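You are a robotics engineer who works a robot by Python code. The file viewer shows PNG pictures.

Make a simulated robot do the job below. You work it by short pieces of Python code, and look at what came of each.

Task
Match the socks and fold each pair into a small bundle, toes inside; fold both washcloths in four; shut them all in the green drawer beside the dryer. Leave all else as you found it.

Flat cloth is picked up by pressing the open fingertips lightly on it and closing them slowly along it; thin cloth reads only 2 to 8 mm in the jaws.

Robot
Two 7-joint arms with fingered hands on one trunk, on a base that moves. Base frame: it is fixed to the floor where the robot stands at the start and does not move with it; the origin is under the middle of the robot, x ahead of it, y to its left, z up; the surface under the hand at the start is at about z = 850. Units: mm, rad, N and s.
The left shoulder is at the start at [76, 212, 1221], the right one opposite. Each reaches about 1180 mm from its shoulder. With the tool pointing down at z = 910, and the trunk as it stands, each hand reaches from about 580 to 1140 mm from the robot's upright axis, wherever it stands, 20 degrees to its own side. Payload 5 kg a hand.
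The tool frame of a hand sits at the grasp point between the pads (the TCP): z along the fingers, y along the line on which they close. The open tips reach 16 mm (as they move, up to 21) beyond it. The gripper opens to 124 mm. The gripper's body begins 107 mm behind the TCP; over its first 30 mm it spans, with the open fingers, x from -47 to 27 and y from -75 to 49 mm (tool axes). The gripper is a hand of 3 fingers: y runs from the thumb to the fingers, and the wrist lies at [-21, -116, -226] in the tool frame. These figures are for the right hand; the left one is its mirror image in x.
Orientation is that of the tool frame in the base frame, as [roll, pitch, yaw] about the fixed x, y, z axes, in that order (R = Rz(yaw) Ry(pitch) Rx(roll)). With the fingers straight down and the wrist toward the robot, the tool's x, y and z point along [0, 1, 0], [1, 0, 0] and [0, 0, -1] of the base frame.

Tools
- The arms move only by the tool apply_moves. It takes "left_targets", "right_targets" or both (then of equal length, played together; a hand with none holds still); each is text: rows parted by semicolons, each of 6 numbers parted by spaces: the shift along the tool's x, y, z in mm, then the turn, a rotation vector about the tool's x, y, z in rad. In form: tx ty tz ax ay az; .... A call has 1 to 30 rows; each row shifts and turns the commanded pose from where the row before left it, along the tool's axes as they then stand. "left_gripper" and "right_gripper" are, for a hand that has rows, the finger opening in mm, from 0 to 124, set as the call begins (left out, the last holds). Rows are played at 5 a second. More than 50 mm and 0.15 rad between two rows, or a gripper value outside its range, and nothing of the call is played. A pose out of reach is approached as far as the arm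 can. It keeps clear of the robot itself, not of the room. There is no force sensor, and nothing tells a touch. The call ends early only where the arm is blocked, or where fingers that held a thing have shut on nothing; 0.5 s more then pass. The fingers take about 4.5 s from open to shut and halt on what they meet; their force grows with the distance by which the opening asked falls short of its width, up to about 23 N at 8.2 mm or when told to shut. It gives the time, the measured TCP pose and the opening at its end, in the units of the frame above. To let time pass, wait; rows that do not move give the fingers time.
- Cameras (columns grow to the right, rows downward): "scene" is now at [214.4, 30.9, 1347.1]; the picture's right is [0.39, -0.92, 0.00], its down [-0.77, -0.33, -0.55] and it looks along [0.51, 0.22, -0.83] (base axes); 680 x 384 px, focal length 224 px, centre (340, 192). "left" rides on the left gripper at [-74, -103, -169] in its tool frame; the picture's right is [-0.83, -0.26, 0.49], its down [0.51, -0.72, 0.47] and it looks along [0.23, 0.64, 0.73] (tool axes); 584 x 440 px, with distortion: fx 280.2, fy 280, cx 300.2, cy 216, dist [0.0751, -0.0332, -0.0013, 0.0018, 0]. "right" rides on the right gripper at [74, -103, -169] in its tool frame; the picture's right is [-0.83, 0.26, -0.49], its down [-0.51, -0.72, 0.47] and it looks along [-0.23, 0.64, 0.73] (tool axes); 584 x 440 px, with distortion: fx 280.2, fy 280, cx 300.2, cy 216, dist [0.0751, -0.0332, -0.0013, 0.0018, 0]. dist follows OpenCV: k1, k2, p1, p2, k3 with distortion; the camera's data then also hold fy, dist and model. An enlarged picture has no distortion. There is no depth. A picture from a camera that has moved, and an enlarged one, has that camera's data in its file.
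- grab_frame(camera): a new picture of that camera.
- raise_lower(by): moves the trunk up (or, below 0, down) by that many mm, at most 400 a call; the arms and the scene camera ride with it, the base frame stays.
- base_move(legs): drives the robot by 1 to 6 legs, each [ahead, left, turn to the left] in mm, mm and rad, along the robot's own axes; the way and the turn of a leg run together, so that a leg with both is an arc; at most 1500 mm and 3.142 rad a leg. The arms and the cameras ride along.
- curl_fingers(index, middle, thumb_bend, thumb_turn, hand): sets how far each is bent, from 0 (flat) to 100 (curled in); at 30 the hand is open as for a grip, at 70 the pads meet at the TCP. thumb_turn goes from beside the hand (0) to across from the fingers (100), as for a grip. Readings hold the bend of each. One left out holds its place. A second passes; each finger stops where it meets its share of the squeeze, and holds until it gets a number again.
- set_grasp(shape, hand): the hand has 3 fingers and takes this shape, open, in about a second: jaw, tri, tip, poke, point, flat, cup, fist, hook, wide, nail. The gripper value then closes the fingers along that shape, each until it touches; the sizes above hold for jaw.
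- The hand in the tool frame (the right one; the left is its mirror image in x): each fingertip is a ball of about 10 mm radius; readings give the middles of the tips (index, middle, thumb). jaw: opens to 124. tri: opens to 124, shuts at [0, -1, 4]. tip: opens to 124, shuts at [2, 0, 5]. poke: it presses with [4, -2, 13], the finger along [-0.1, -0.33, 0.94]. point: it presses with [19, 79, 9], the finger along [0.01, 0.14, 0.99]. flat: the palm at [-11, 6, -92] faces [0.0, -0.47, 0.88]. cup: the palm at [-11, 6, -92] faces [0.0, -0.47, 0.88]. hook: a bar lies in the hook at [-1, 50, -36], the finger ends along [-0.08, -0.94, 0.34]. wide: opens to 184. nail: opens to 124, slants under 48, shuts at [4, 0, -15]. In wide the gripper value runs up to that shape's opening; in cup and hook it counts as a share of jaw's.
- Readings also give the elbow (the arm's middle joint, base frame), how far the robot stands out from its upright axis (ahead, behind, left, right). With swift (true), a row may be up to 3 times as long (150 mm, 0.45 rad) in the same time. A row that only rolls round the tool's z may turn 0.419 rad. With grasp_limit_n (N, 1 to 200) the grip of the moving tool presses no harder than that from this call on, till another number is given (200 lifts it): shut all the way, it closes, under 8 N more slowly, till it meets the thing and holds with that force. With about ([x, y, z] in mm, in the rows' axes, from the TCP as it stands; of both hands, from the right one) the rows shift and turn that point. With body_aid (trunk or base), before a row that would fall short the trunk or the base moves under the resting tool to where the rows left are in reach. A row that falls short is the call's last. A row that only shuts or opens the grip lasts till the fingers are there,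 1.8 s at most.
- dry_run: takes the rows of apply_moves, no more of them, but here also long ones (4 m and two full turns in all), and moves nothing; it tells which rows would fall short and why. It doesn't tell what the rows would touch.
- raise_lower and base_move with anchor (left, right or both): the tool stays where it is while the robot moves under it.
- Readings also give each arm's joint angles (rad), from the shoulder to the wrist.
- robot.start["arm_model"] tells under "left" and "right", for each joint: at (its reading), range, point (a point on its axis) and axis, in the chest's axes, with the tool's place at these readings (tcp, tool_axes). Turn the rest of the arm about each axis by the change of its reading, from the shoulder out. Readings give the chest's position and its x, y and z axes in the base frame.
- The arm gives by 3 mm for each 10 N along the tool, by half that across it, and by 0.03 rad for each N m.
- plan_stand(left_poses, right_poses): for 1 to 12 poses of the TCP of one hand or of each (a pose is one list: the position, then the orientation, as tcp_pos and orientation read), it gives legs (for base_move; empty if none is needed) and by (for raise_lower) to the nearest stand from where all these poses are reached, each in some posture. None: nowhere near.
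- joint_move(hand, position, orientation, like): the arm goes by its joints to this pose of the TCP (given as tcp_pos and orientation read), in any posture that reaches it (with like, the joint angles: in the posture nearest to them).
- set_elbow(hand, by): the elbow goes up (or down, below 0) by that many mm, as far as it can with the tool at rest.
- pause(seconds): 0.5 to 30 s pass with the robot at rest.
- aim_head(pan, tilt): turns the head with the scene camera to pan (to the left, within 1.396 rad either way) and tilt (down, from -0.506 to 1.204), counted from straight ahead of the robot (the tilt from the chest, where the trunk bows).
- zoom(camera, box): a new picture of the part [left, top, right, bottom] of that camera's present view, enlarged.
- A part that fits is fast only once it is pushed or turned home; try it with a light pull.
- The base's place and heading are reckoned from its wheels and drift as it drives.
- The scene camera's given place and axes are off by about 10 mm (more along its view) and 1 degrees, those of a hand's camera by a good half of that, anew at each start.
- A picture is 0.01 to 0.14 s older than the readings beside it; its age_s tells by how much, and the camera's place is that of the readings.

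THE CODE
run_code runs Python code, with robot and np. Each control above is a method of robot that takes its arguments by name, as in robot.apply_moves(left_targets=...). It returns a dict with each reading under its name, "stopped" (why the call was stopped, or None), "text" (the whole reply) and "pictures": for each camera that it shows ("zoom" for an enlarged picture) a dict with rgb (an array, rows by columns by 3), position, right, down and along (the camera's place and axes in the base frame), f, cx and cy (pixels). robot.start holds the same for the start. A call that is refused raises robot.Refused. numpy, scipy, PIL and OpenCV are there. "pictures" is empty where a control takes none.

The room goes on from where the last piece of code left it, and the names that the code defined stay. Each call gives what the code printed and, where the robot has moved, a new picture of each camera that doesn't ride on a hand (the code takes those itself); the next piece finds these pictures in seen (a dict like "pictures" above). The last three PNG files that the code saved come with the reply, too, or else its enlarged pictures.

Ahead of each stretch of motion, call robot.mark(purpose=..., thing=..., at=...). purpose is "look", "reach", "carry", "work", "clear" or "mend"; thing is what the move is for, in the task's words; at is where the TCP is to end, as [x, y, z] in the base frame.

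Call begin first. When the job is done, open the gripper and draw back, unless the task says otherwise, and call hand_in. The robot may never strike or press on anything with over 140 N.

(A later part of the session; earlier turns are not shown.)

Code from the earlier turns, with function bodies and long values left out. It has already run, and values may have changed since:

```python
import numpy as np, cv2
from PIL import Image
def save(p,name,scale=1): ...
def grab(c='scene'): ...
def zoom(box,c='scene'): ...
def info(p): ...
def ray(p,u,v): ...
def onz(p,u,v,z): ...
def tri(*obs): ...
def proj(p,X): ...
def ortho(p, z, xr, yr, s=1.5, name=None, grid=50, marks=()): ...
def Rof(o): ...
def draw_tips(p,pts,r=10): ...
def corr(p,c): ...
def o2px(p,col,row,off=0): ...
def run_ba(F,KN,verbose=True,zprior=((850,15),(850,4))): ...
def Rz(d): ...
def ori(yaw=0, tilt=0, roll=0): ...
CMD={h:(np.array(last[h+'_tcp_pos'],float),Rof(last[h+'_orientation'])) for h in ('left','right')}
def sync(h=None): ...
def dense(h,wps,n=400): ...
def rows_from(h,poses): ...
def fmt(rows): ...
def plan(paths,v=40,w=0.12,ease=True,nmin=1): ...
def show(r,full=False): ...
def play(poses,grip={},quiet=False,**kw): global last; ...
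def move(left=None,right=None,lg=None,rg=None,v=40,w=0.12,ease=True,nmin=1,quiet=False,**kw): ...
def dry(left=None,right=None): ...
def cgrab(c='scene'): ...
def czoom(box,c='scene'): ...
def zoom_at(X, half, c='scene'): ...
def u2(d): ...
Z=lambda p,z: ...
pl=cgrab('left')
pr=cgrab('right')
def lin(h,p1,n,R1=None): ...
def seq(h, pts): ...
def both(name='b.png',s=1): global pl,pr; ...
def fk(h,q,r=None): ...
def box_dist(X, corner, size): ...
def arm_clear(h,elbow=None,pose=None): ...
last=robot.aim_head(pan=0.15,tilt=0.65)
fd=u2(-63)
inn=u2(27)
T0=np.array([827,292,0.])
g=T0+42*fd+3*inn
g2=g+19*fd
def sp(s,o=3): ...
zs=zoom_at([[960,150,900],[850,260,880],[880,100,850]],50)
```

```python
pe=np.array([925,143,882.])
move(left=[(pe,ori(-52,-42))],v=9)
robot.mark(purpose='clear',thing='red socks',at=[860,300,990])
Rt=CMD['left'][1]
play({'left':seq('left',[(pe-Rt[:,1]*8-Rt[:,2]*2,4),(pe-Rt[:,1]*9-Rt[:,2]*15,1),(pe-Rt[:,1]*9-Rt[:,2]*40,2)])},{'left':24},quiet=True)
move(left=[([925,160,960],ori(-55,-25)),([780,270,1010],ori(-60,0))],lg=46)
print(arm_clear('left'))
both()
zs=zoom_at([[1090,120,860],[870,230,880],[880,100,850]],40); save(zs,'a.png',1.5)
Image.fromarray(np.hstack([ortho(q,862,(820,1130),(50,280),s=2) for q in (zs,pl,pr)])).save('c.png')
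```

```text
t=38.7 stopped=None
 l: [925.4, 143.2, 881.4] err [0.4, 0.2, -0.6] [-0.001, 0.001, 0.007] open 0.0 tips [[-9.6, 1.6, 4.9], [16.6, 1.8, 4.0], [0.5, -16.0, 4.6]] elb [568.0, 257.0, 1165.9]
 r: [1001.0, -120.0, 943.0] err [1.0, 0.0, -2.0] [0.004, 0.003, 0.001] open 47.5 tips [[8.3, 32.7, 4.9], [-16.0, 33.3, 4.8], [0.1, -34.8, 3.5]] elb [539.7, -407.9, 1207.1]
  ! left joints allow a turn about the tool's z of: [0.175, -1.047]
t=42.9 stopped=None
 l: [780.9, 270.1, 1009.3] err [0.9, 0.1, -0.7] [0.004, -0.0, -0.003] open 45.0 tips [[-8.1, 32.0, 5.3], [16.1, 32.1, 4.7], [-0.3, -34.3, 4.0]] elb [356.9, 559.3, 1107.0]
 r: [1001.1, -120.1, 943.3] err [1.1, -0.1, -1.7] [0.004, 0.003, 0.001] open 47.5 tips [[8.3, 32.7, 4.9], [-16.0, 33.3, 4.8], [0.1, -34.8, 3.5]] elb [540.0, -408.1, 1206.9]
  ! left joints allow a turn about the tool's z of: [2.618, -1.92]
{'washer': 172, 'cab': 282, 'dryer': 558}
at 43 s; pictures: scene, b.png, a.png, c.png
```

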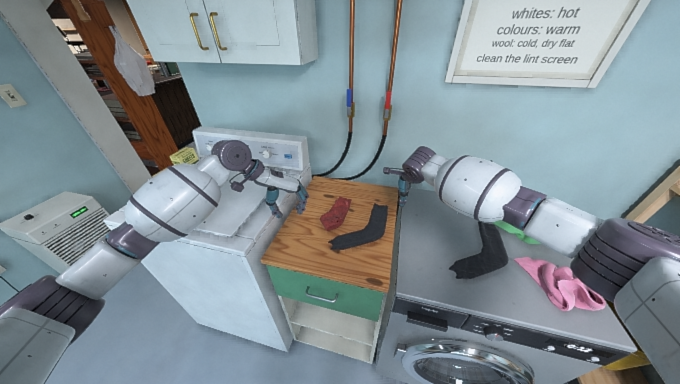

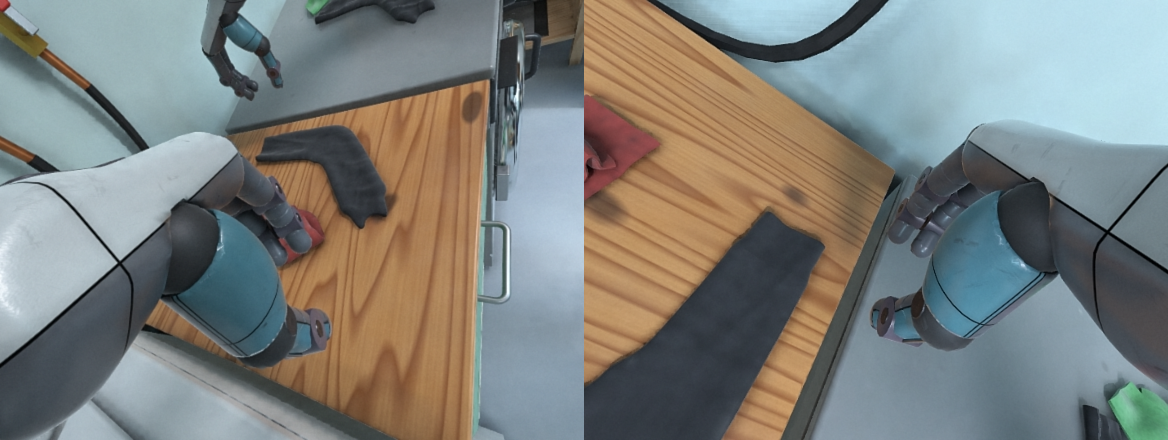

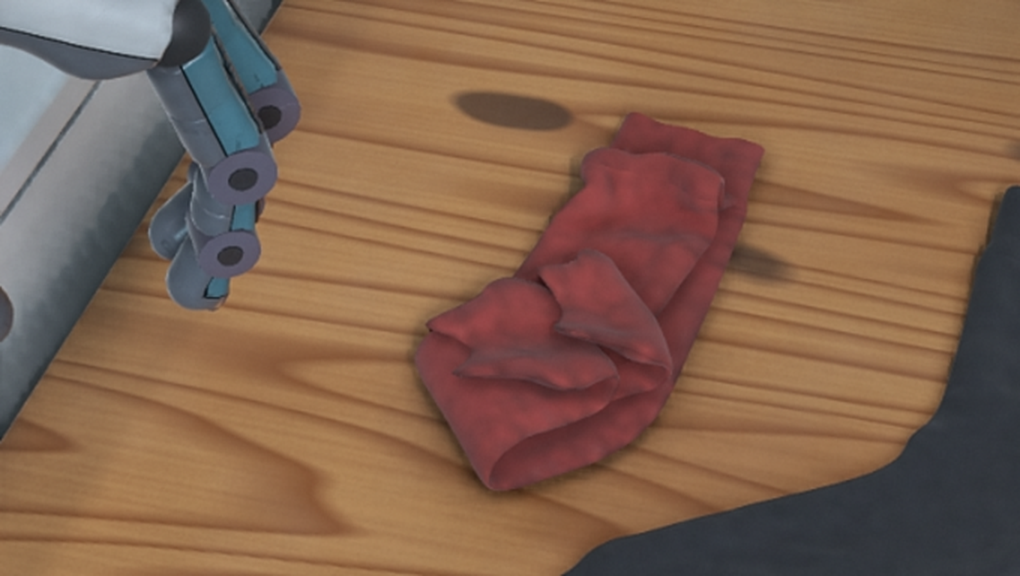

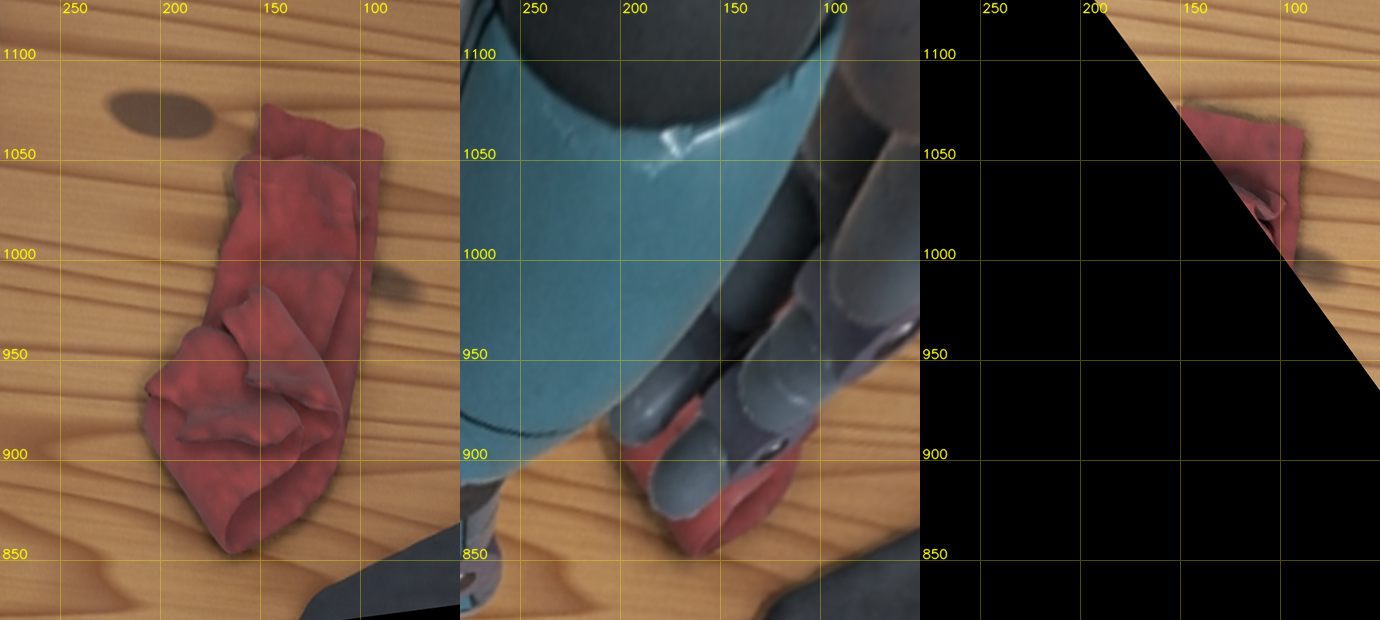

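```python
robot.mark(purpose='reach',thing='cuffs of the red socks',at=[1044,124,866])
move(left=[([950,180,965],ori(-28,-2)),([1040,124,900],ori(-10,-3.5))],right=[([985,-300,950],None),([962,-465,935],ori(-4))],lg=42,rg=46)
both()
zs=zoom_at([[1090,120,860],[870,230,880],[880,100,850]],40); save(zs,'a.png',1.5)
tips=lambda h:[np.array(last[h+'_tcp_pos'])+Rof(last[h+'_orientation'])@np.array(t) for t in last[h+'_fingertips']]
zl=zoom_at([[1090,120,860],[980,130,860]],70,'left')
Image.fromarray(np.hstack([ortho(q,855,(900,1130),(50,230),s=2.5,marks=tips('left')) for q in (zs,zl)])).save('c.png')
```

```text
t=45.7 stopped=None
 l: [1040.6, 124.0, 899.6] err [0.6, 0.0, -0.4] [-0.001, -0.004, 0.005] open 42.0 tips [[-8.4, 31.0, 5.0], [15.8, 31.4, 4.9], [-0.2, -31.6, 3.5]] elb [528.9, 315.0, 1104.1]
 r: [962.8, -464.6, 933.3] err [0.8, 0.4, -1.7] [0.006, 0.002, 0.005] open 47.5 tips [[8.3, 32.7, 4.9], [-16.0, 33.3, 4.8], [0.1, -34.8, 3.5]] elb [419.0, -571.9, 1226.9]
  ! left joints allow a turn about the tool's z of: [0.873, -1.396]
  ! right joints allow a turn about the tool's z of: [2.094, -1.222]
at 46 s; pictures: scene, b.png, a.png, c.png
```

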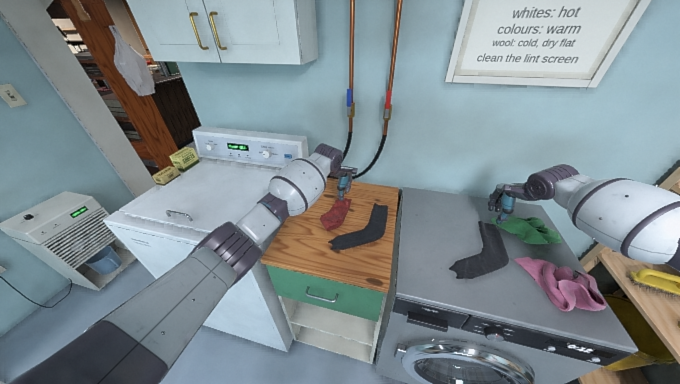

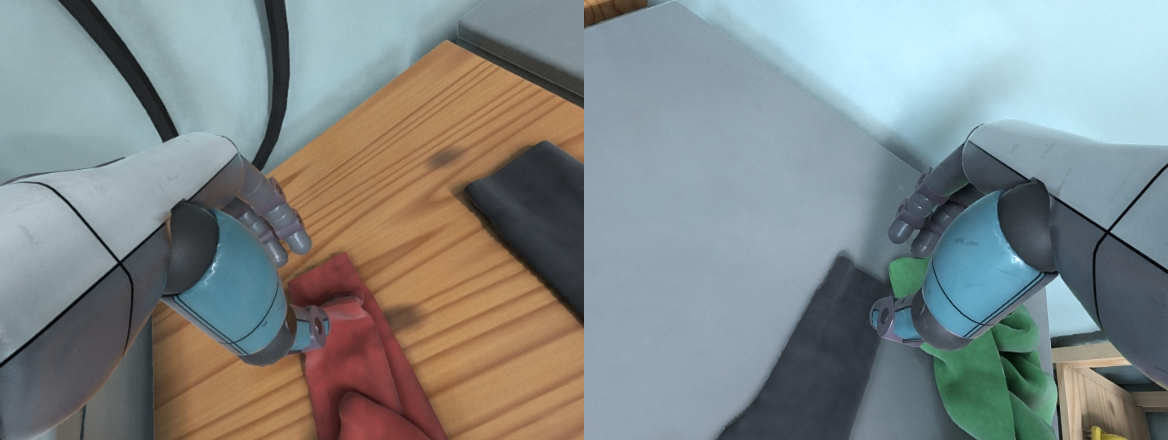

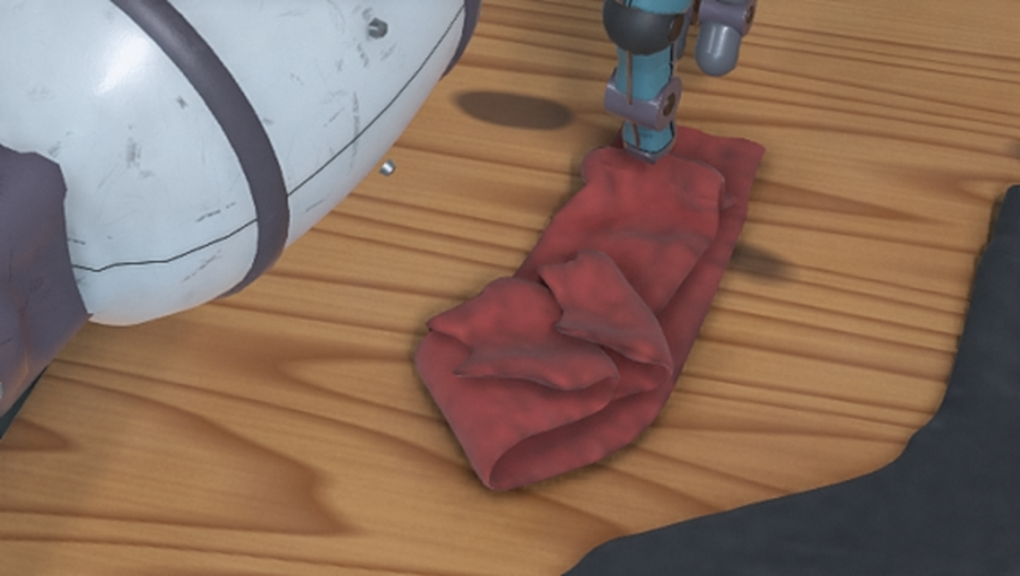

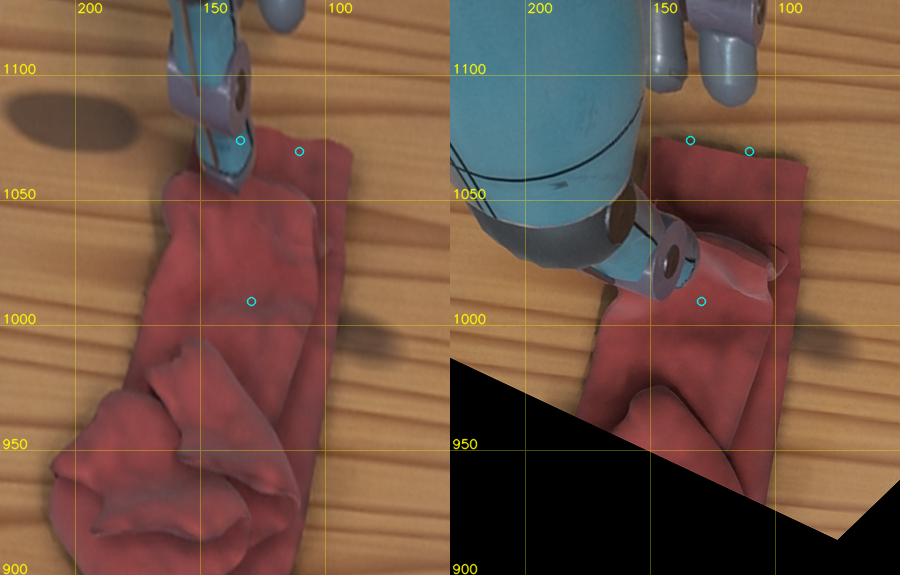

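```python
def press(h,p,z0,push=2.5,R=None,zmin=None,v=10):
    # go down to z0; if the tips are not yet pressing, go on in small steps
    z=z0; zmin=zmin or z0-8
    while True:
        r=move(**{h:[(Z(p,z),R)]},v=v,quiet=True); zm=r[h+'_tcp_pos'][2]; print(' z cmd',z,'meas',zm)
        if zm-z>=0.9 or z<=zmin: return zm
        z-=2.5
g=np.array([1035.5,124,0])
zm=press('left',g,865)
g2=g-18*u2(-10)
play({'left':seq('left',[(Z(g,zm-2.5),1),(Z(g2,zm-2.5),7,ori(-10,-5)),(Z(g2,zm-2.5),1)])},{'left':0})
robot.mark(purpose='work',thing='fold the red cuffs over the toes',at=[900,190,890])
move(left=[([1012,130,885],ori(-11,-2)),([990,140,915],ori(-16,5))],v=14)
both()
zs=zoom_at([[1050,120,900],[870,230,880],[880,100,850]],40); save(zs,'a.png',1.5)
```

```text
z cmd 865 meas 865.9
 z cmd 862.5 meas 865.5
t=51.0 stopped=None
 l: [1019.0, 126.8, 864.9] err [1.2, -0.3, 1.9] [-0.006, -0.001, -0.002] open 0.0 tips [[-7.0, 5.0, 4.8], [16.2, 5.5, 4.9], [2.5, -14.5, 4.5]] elb [514.0, 321.0, 1083.9]
 r: [962.5, -464.7, 934.0] err [0.5, 0.3, -1.0] [0.004, 0.002, 0.005] open 47.5 tips [[8.3, 32.7, 4.9], [-16.0, 33.3, 4.8], [0.1, -34.8, 3.5]] elb [419.0, -571.9, 1226.9]
  ! left joints allow a turn about the tool's z of: [0.873, -1.396]
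t=52.8 stopped=None
 l: [989.8, 140.0, 914.4] err [-0.2, 0.0, -0.6] [-0.002, -0.002, -0.001] open 0.0 tips [[-7.0, 5.0, 4.8], [16.2, 5.5, 4.9], [2.5, -14.5, 4.5]] elb [471.1, 389.1, 1062.0]
 r: [963.2, -465.2, 933.2] err [1.2, -0.2, -1.8] [0.006, 0.002, 0.005] open 47.5 tips [[8.3, 32.7, 4.9], [-16.0, 33.3, 4.8], [0.1, -34.8, 3.5]] elb [419.0, -571.9, 1226.9]
  ! left joints allow a turn about the tool's z of: [1.571, -2.269]
at 53 s; pictures: scene, b.png, a.png
```

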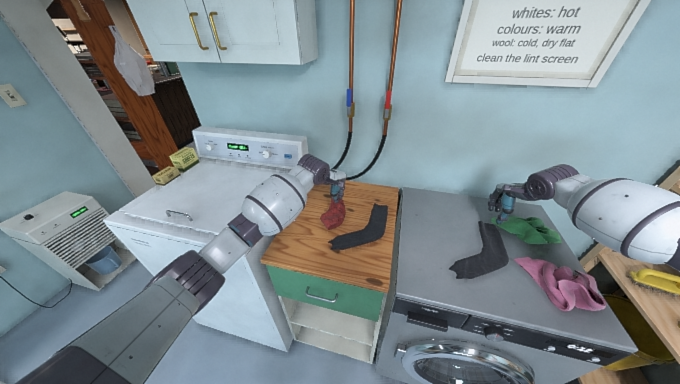

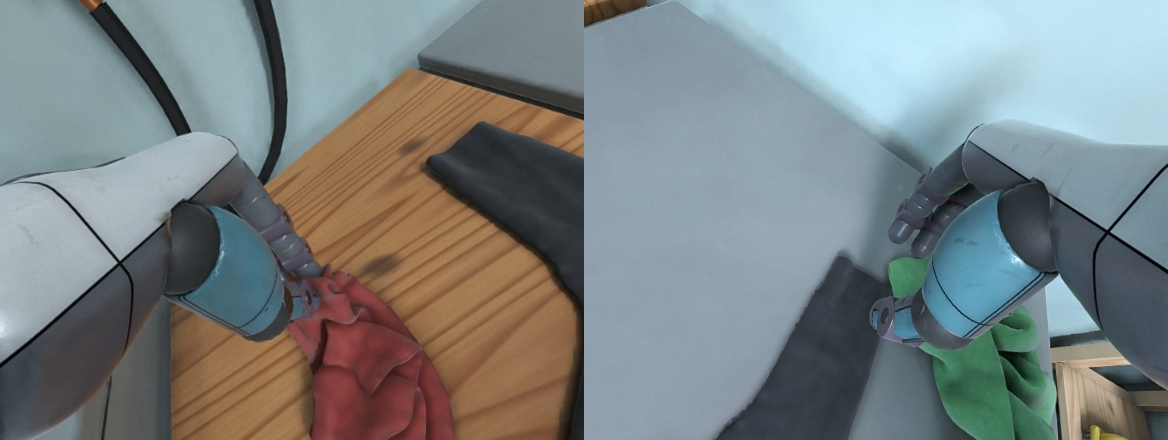

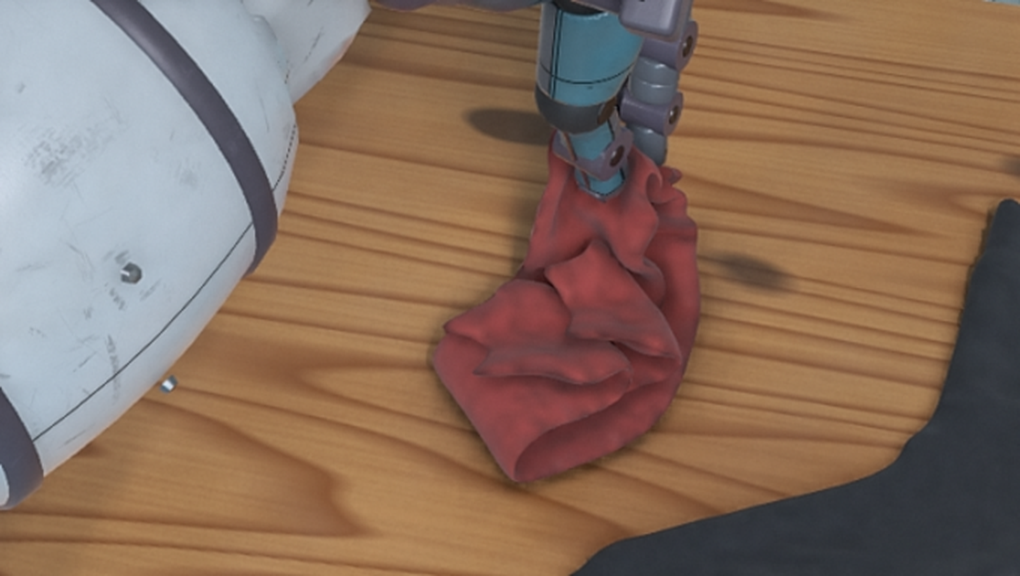

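```python
dry(left=[([955,157,925],ori(-27,14)),([920,178,917],ori(-38,22)),([897,193,895],ori(-42,26))])
move(left=[([955,157,925],ori(-27,14)),([925,175,919],ori(-37,21)),([905,188,905],ori(-42,25))],v=14)
print(arm_clear('left'))
both()
zs=zoom_at([[1000,120,900],[870,230,880],[860,100,850]],40); save(zs,'a.png',1.5)
zl=zoom_at([[900,170,880]],75,'left'); save(zl,'c.png',1.5)
```

```text
every row is in reach
left fingertips at the last pose, as now bent (base frame): [[898.0, 183.0, 892.0], [914.0, 200.0, 892.0], [891.0, 202.0, 885.0]]
t=55.1 stopped=None
 l: [905.6, 188.1, 904.7] err [0.6, 0.1, -0.3] [-0.0, -0.003, -0.001] open 0.0 tips [[-6.9, 5.4, 6.8], [16.2, 5.5, 4.9], [1.7, -14.0, 3.3]] elb [360.9, 502.8, 1042.8]
 r: [963.0, -465.1, 933.5] err [1.0, -0.1, -1.5] [0.006, 0.002, 0.005] open 47.5 tips [[8.3, 32.7, 4.9], [-16.0, 33.3, 4.8], [0.1, -34.8, 3.5]] elb [419.0, -571.9, 1226.9]
  ! left joints allow a turn about the tool's z of: [2.793, -4.363]
{'washer': 39, 'cab': 144, 'dryer': 431}
at 56 s; pictures: scene, b.png, a.png, c.png
```

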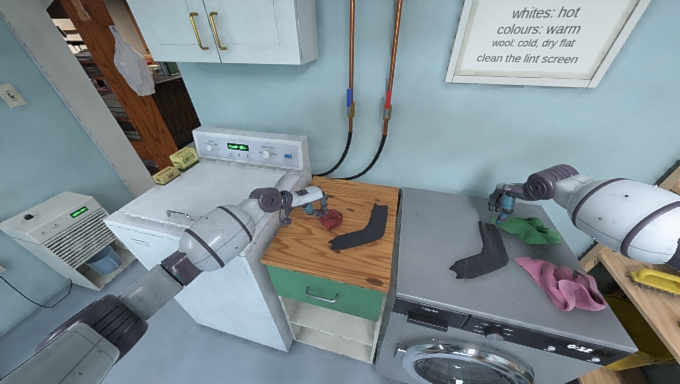

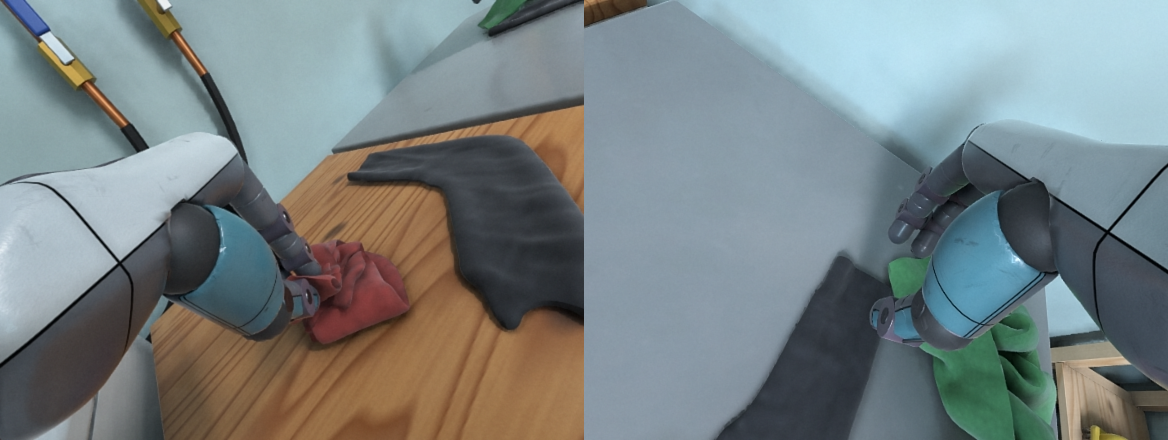

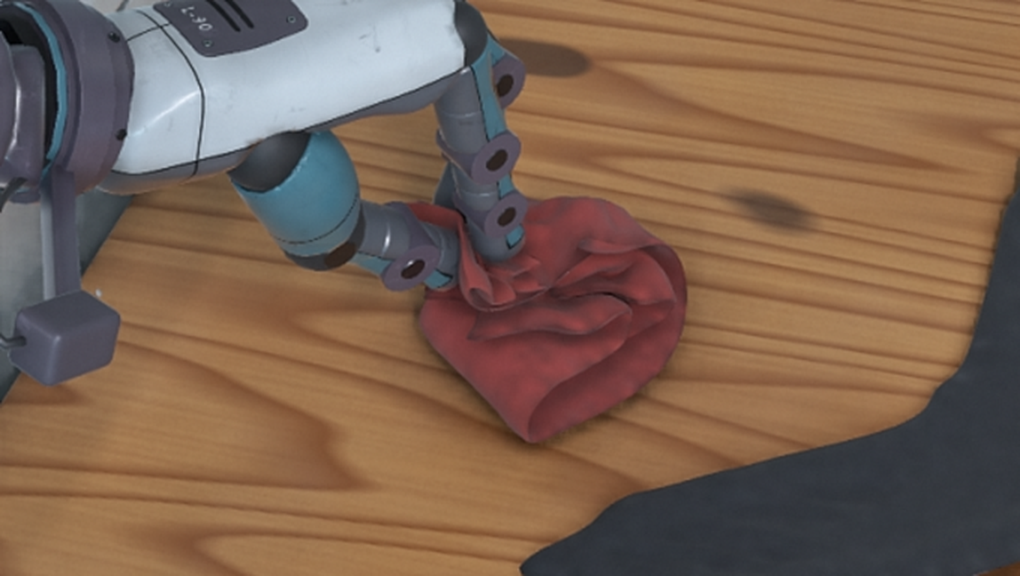

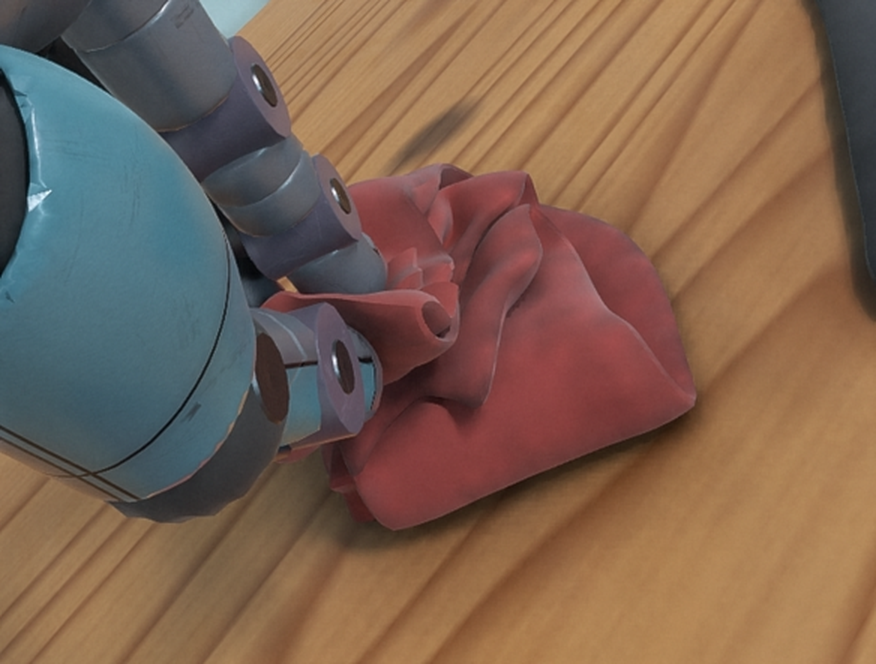

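```python
Image.fromarray(np.hstack([ortho(q,872,(820,1000),(70,250),s=3.5,grid=20,marks=tips('left')) for q in (zs,zl)])).save('c.png')
print('toe tip',tri((zs,470/1.5,337/1.5),(zl,425/1.5,400/1.5)))
print('fold corner',tri((zs,530/1.5,441/1.5),(zl,695/1.5,403/1.5)))
print('toe ridge',tri((zs,630/1.5,312/1.5),(zl,533/1.5,207/1.5)))
```

```text
toe tip (array([888.5, 185.6, 881.4]), [2.5, 2.5])
fold corner (array([852.3, 157.9, 863.4]), [1.6, 1.6])
toe ridge (array([903.6, 129.2, 880. ]), [2.1, 2.1])
at 56 s; pictures: c.png
```

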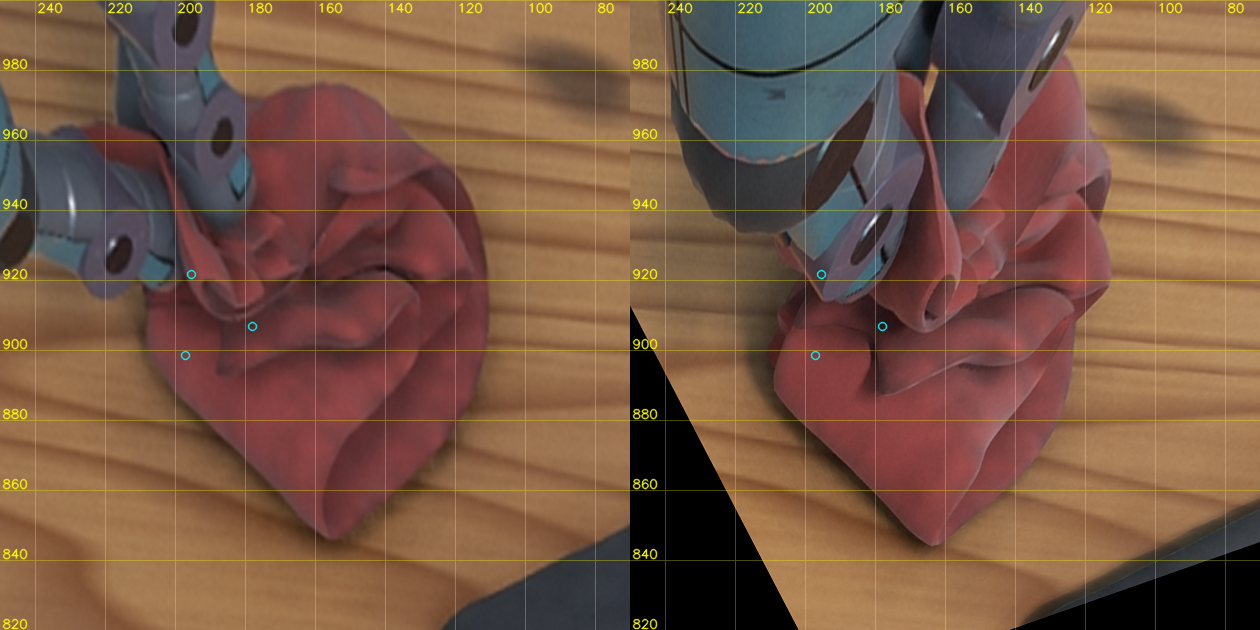

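```python
move(left=[([890,176,908],ori(-34,27)),([874,170,902],ori(-28,30)),([869,170,892],ori(-27,32))],v=10)
print(arm_clear('left'))
zs=zoom_at([[1000,120,900],[850,230,880],[850,100,850]],40); save(zs,'a.png',1.5)
zl=zoom_at([[900,160,880]],75,'left'); save(zl,'c.png',1.5)
```

```text
t=60.6 stopped=None
 l: [870.0, 170.8, 892.1] err [1.0, 0.8, 0.1] [-0.0, 0.004, 0.001] open 0.0 tips [[-7.0, 5.5, 5.9], [14.6, 6.6, 5.5], [2.5, -12.7, 3.3]] elb [287.0, 477.1, 975.9]
 r: [963.1, -465.0, 933.6] err [1.1, 0.0, -1.4] [0.006, 0.002, 0.005] open 47.5 tips [[8.3, 32.7, 4.9], [-16.0, 33.3, 4.8], [0.1, -34.8, 3.5]] elb [419.0, -571.9, 1226.9]
  ! left joints allow a turn about the tool's z of: [0.349, -3.142]
{'washer': 60, 'cab': 112, 'dryer': 360}
at 61 s; pictures: scene, a.png, c.png
```

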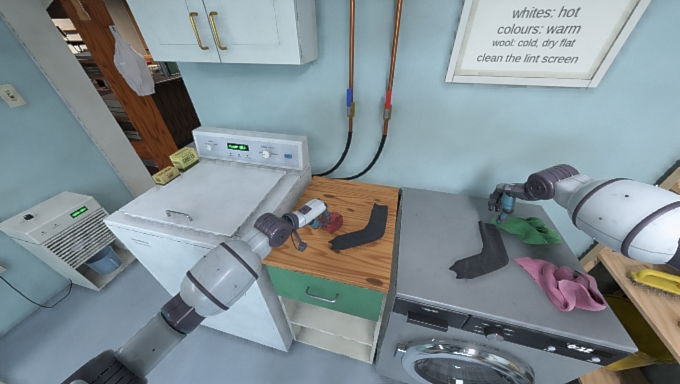

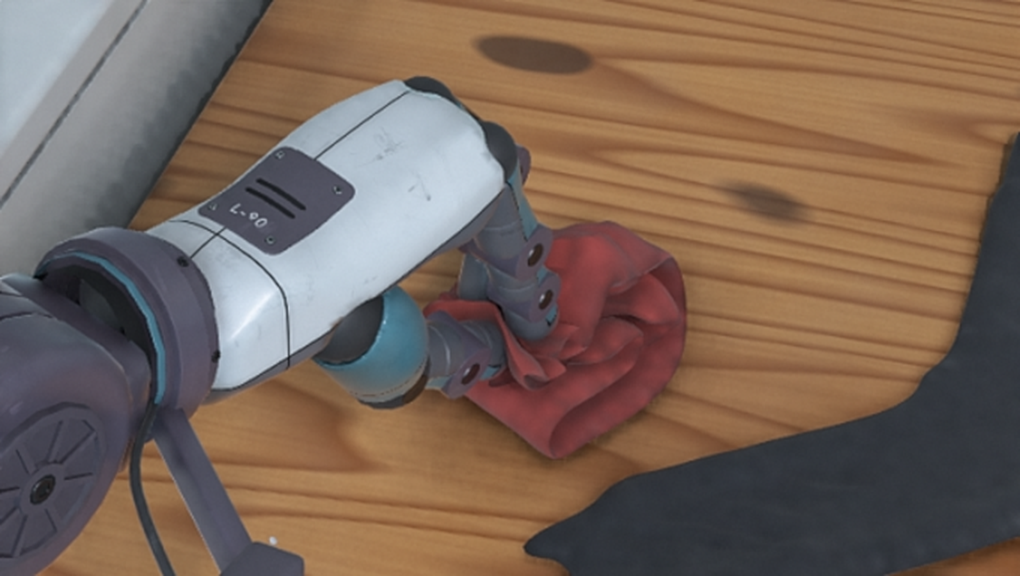

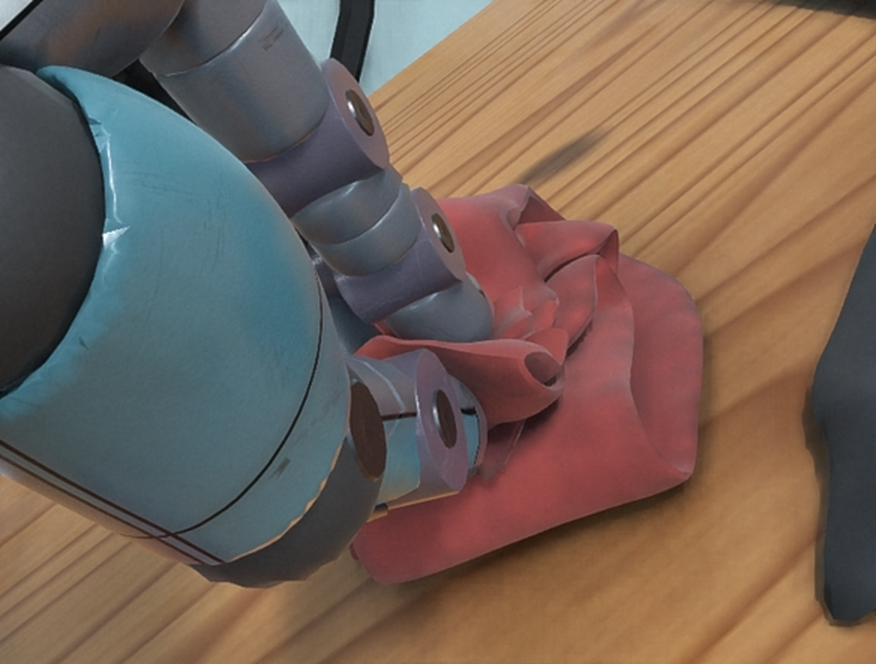

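```python
pe=np.array([862,166,884.])
move(left=[(pe,ori(-25,34))],v=6,quiet=True)
robot.mark(purpose='clear',thing='red socks',at=[800,0,990])
Rt=CMD['left'][1]
play({'left':seq('left',[(pe+Rt[:,1]*4-Rt[:,2]*2+[0,0,2],4),(pe+Rt[:,1]*4-Rt[:,2]*12+[0,0,6],1),(pe+Rt[:,1]*4-Rt[:,2]*30+[0,0,18],2)])},{'left':20},quiet=True)
robot.mark(purpose='reach',thing='dark sock on the dryer',at=[755,-320,866])
move(left=[([825,150,960],ori(-35,18)),([770,-20,990],ori(-55,0))],lg=46)
zl=zoom_at([[900,160,880]],75,'left') if False else None
both()
zs=zoom_at([[980,120,900],[850,230,880],[850,100,850]],30); save(zs,'a.png',1.5)
```

```text
t=65.6 stopped=None
 l: [770.2, -19.1, 990.0] err [0.2, 0.9, -0.0] [0.003, 0.003, -0.001] open 46.8 tips [[-8.5, 32.0, 4.6], [16.7, 32.7, 5.1], [-0.7, -33.9, 2.8]] elb [457.1, 404.0, 1053.9]
 r: [963.0, -464.8, 933.2] err [1.0, 0.2, -1.8] [0.006, 0.002, 0.005] open 47.5 tips [[8.3, 32.7, 4.9], [-16.0, 33.3, 4.8], [0.1, -34.8, 3.5]] elb [419.0, -571.9, 1226.9]
  ! left joints allow a turn about the tool's z of: [3.142, -1.396]
at 66 s; pictures: scene, b.png, a.png
```

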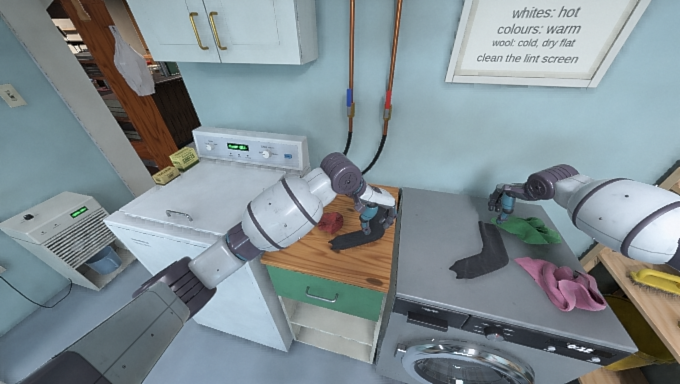

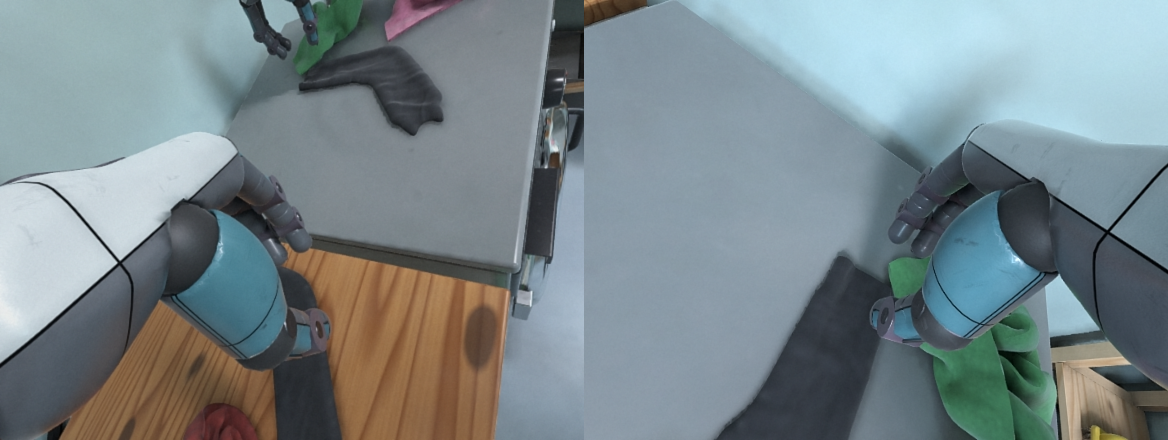

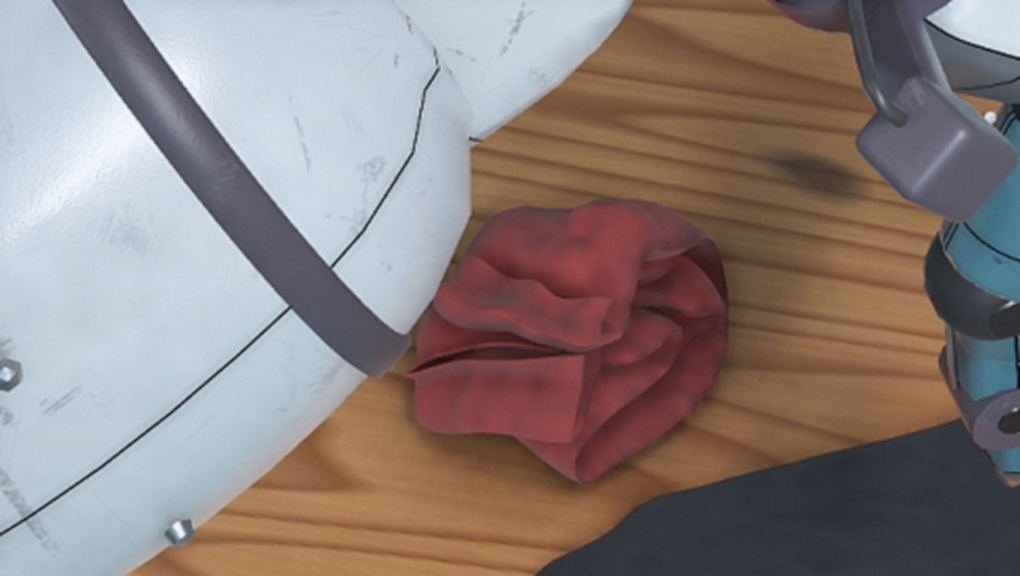

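```python
zs=zoom_at([[1020,-420,850],[1020,-520,850],[720,-270,850],[780,-500,850]],30)
zr=zoom_at([[1010,-430,850],[1010,-520,850],[900,-450,850]],30,'right')
zl=zoom_at([[1020,-420,850],[1020,-520,850],[720,-270,850],[780,-500,850]],30,'left')
Image.fromarray(np.hstack([ortho(q,854,(690,1060),(-550,-240),s=1.45,marks=tips('right')) for q in (zs,zl,zr)])).save('c.png')
save(zr,'a.png',1.3)
```

```text
at 66 s; pictures: c.png, a.png
```

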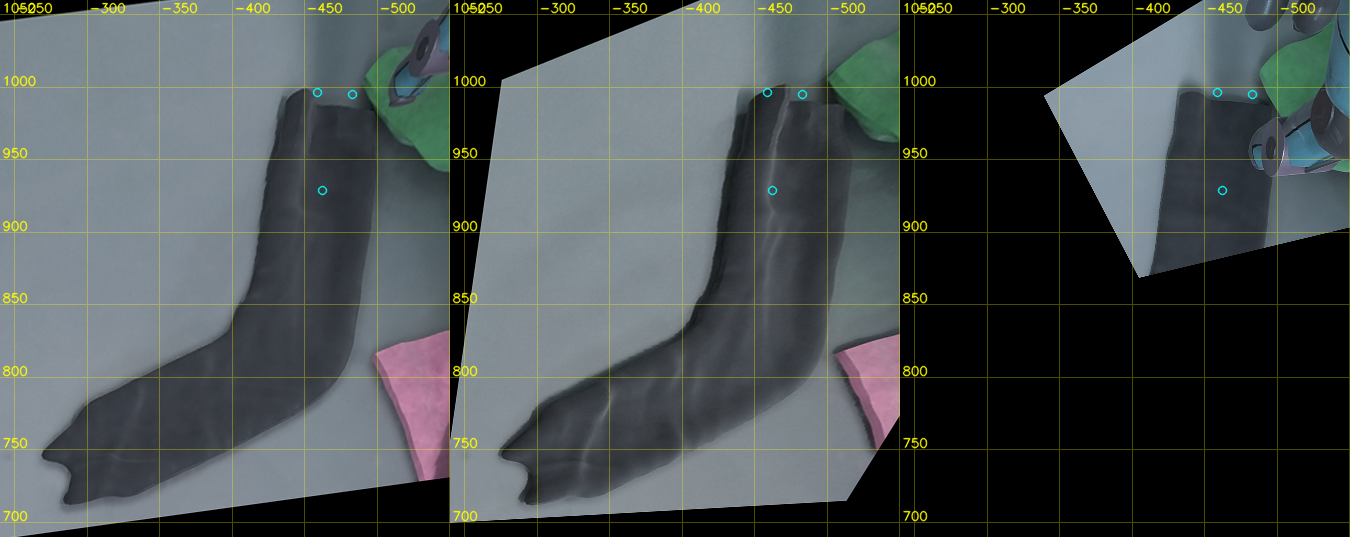

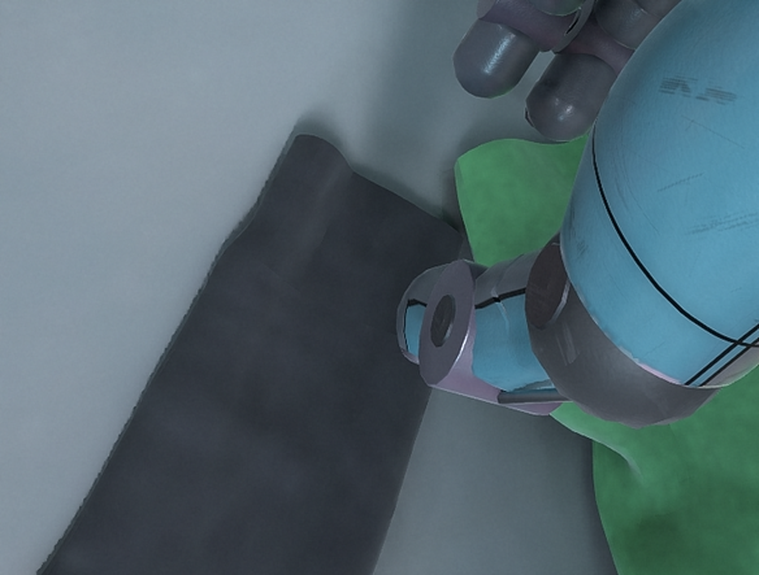

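```python
gL=np.array([736,-292,0])+37*u2(-63); gR=np.array([990,-464,0])-37*u2(-5)+[0,3,0]
dry(left=[(Z(gL,900),ori(-63)),(Z(gL,865),None)],right=[(Z(gR,900),ori(-3)),(Z(gR,868),None)])
move(left=[(Z(gL+[0,40,0],925),ori(-62)),(Z(gL,878),ori(-63))],right=[(Z(gR,915),ori(-3)),(Z(gR,882),ori(-3))],lg=43,rg=43)
move(left=[(Z(gL,864.5),None)],right=[(Z(gR,868),None)],v=8)
both()
```

```text
every row is in reach
left fingertips at the last pose, as now bent (base frame): [[760.0, -357.0, 860.0], [782.0, -347.0, 860.0], [738.0, -294.0, 862.0]]
right fingertips at the last pose, as now bent (base frame): [[988.0, -451.0, 862.0], [987.0, -475.0, 862.0], [921.0, -455.0, 863.0]]
t=68.1 stopped=None
 l: [752.3, -324.4, 877.6] err [-0.5, 0.6, -0.4] [-0.002, -0.003, 0.0] open 44.5 tips [[-8.4, 30.6, 4.8], [16.3, 32.3, 4.7], [0.4, -32.4, 3.1]] elb [496.8, 167.0, 1042.9]
 r: [954.5, -457.1, 880.4] err [1.4, 0.7, -1.6] [0.006, 0.0, 0.005] open 44.5 tips [[8.4, 32.0, 5.4], [-15.1, 32.4, 5.6], [0.5, -32.5, 3.8]] elb [418.1, -566.8, 1209.1]
  ! left joints allow a turn about the tool's z of: [1.396, -1.92]
  ! right joints allow a turn about the tool's z of: [2.094, -1.222]
t=69.1 stopped=None
 l: [751.3, -324.6, 865.5] err [-1.5, 0.4, 1.0] [-0.006, -0.003, 0.0] open 44.5 tips [[-8.4, 30.6, 4.8], [16.3, 32.3, 4.7], [0.4, -32.4, 3.1]] elb [492.9, 166.1, 1038.0]
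 r: [954.7, -457.3, 870.7] err [1.6, 0.5, 2.7] [-0.002, 0.0, -0.002] open 44.5 tips [[7.8, 31.4, 4.2], [-16.4, 31.2, 4.5], [-0.1, -32.4, 3.0]] elb [418.8, -564.0, 1204.0]
  ! left joints allow a turn about the tool's z of: [1.396, -1.92]
  ! right joints allow a turn about the tool's z of: [2.094, -1.222]
at 69 s; pictures: scene, b.png
```

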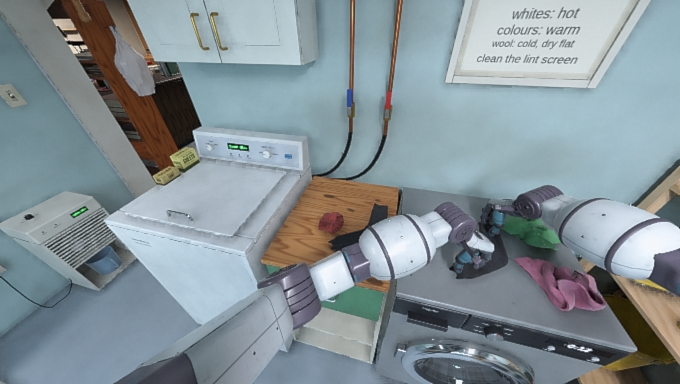

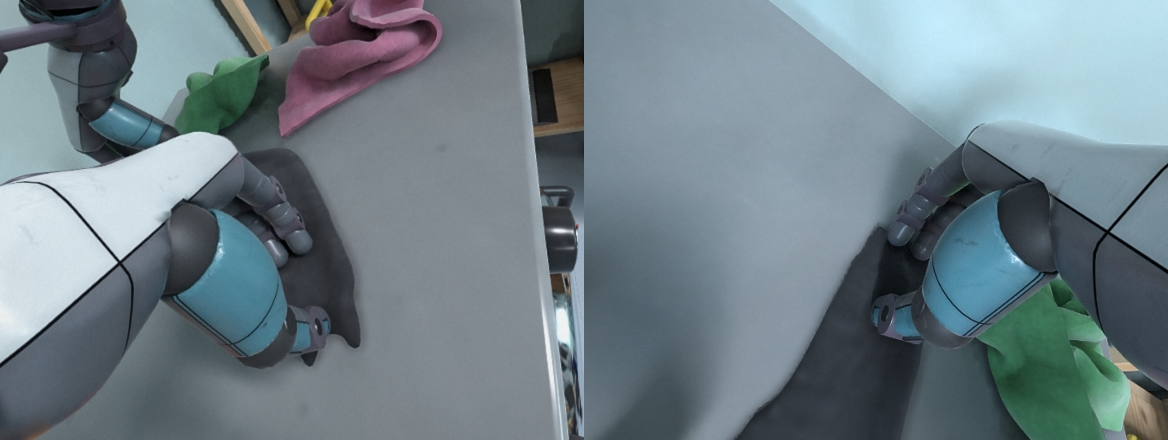

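```python
gL2=gL+16*u2(-63); gR2=gR-16*u2(-5)
play({'left':seq('left',[(Z(gL,863),1),(Z(gL2,863),7),(Z(gL2,863),1)]),'right':seq('right',[(Z(gR,868),1),(Z(gR2,868),7),(Z(gR2,868),1)])},{'left':0,'right':0})
T=np.array([54,418,0])
robot.mark(purpose='carry',thing='dark sock onto its mate',at=Z(gL2+T,872).tolist())
move(left=[(Z(gL2,900),None),(Z(gL2+[0,30,0],975),None),(Z(gL2+T*0.45,990),None)],right=[(Z(gR2,904),None),(Z(gR2+[0,30,0],979),None),(Z(gR2+T*0.45,994),None)],v=30)
both()
zs=zoom_at([[1060,-80,850],[780,150,850],[850,-300,950]],70); save(zs,'a.png',1.5)
```

```text
t=71.5 stopped=None
 l: [759.2, -339.6, 865.8] err [-0.9, -0.4, 2.8] [-0.006, -0.003, 0.0] open 0.0 tips [[-7.9, 8.2, 4.4], [16.3, 2.8, 3.8], [0.0, -12.9, 4.4]] elb [518.1, 163.9, 1071.0]
 r: [938.3, -455.4, 871.4] err [1.1, 1.0, 3.4] [-0.002, 0.0, -0.004] open 0.0 tips [[7.5, 7.3, 5.9], [-14.7, 4.2, 5.7], [-0.3, -12.6, 4.0]] elb [406.1, -575.1, 1205.8]
  ! left joints allow a turn about the tool's z of: [1.222, -1.571]
  ! right joints allow a turn about the tool's z of: [2.094, -1.396]
t=74.4 stopped=None
 l: [785.2, -150.7, 990.1] err [0.8, 0.4, 0.1] [0.001, -0.002, -0.002] open 0.0 tips [[-3.2, 5.4, 4.8], [16.2, 1.7, 4.5], [1.8, -11.7, 4.2]] elb [526.0, 328.0, 1108.1]
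 r: [963.3, -267.7, 993.4] err [1.8, 0.6, -0.6] [0.001, 0.002, 0.0] open 0.0 tips [[11.1, 4.8, 5.7], [-15.6, 1.5, 4.2], [-0.1, -9.7, 3.5]] elb [474.1, -522.2, 1234.1]
  ! left joints allow a turn about the tool's z of: [1.745, -1.92]
  ! right joints allow a turn about the tool's z of: [2.269, -1.92]
at 75 s; pictures: scene, b.png, a.png
```

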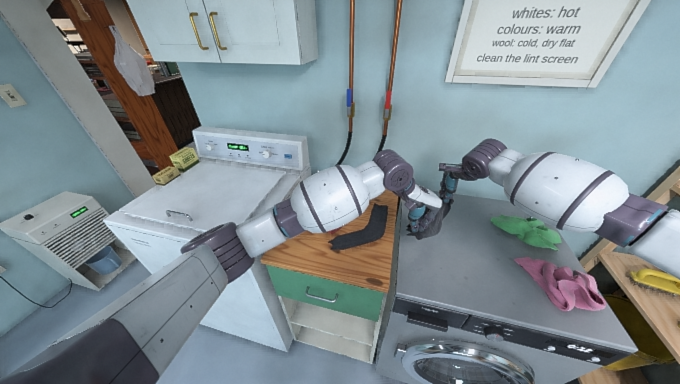

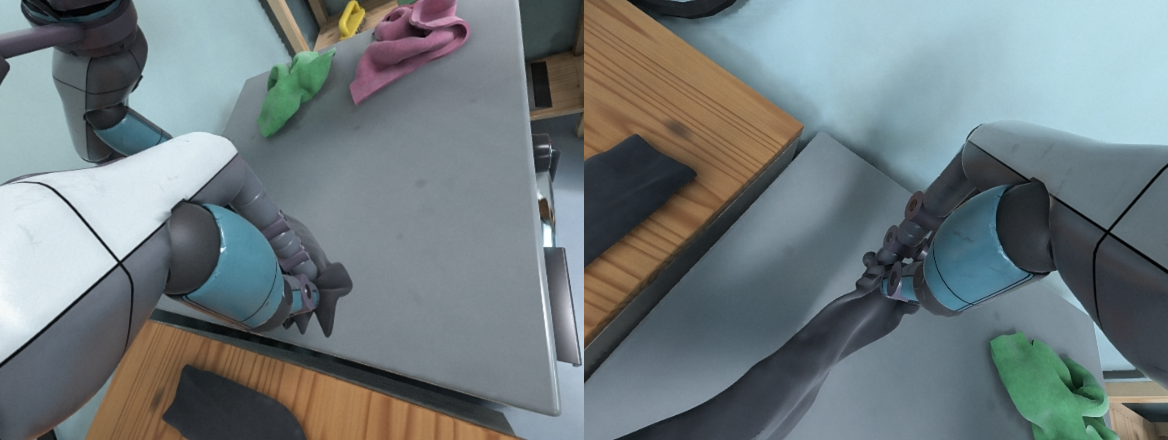

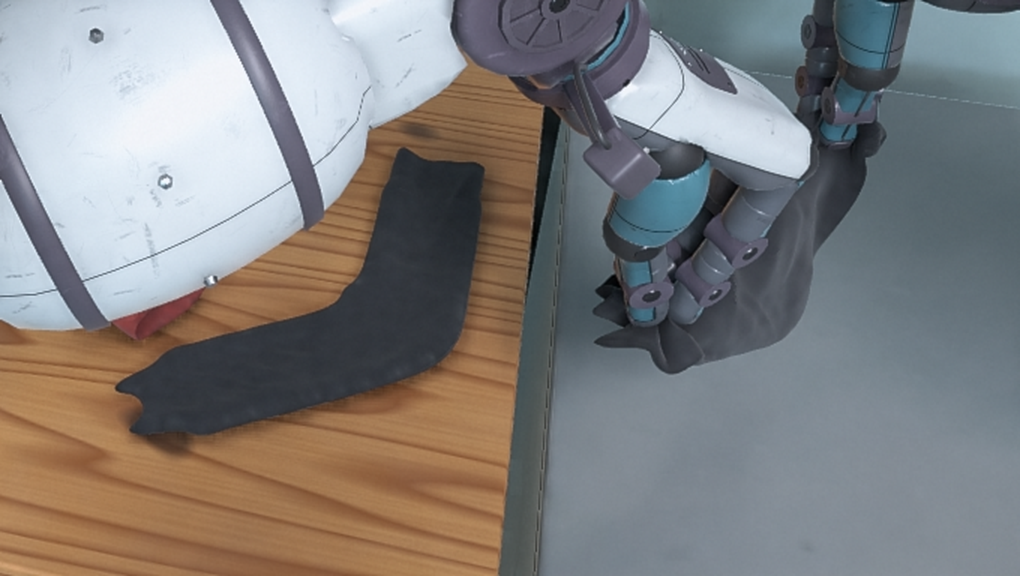

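```python
Image.fromarray(np.hstack([ortho(q,853,(740,1100),(-110,200),s=1.45) for q in (zs,pl,pr)])).save('c.png')
```

```text
at 75 s; pictures: c.png
```

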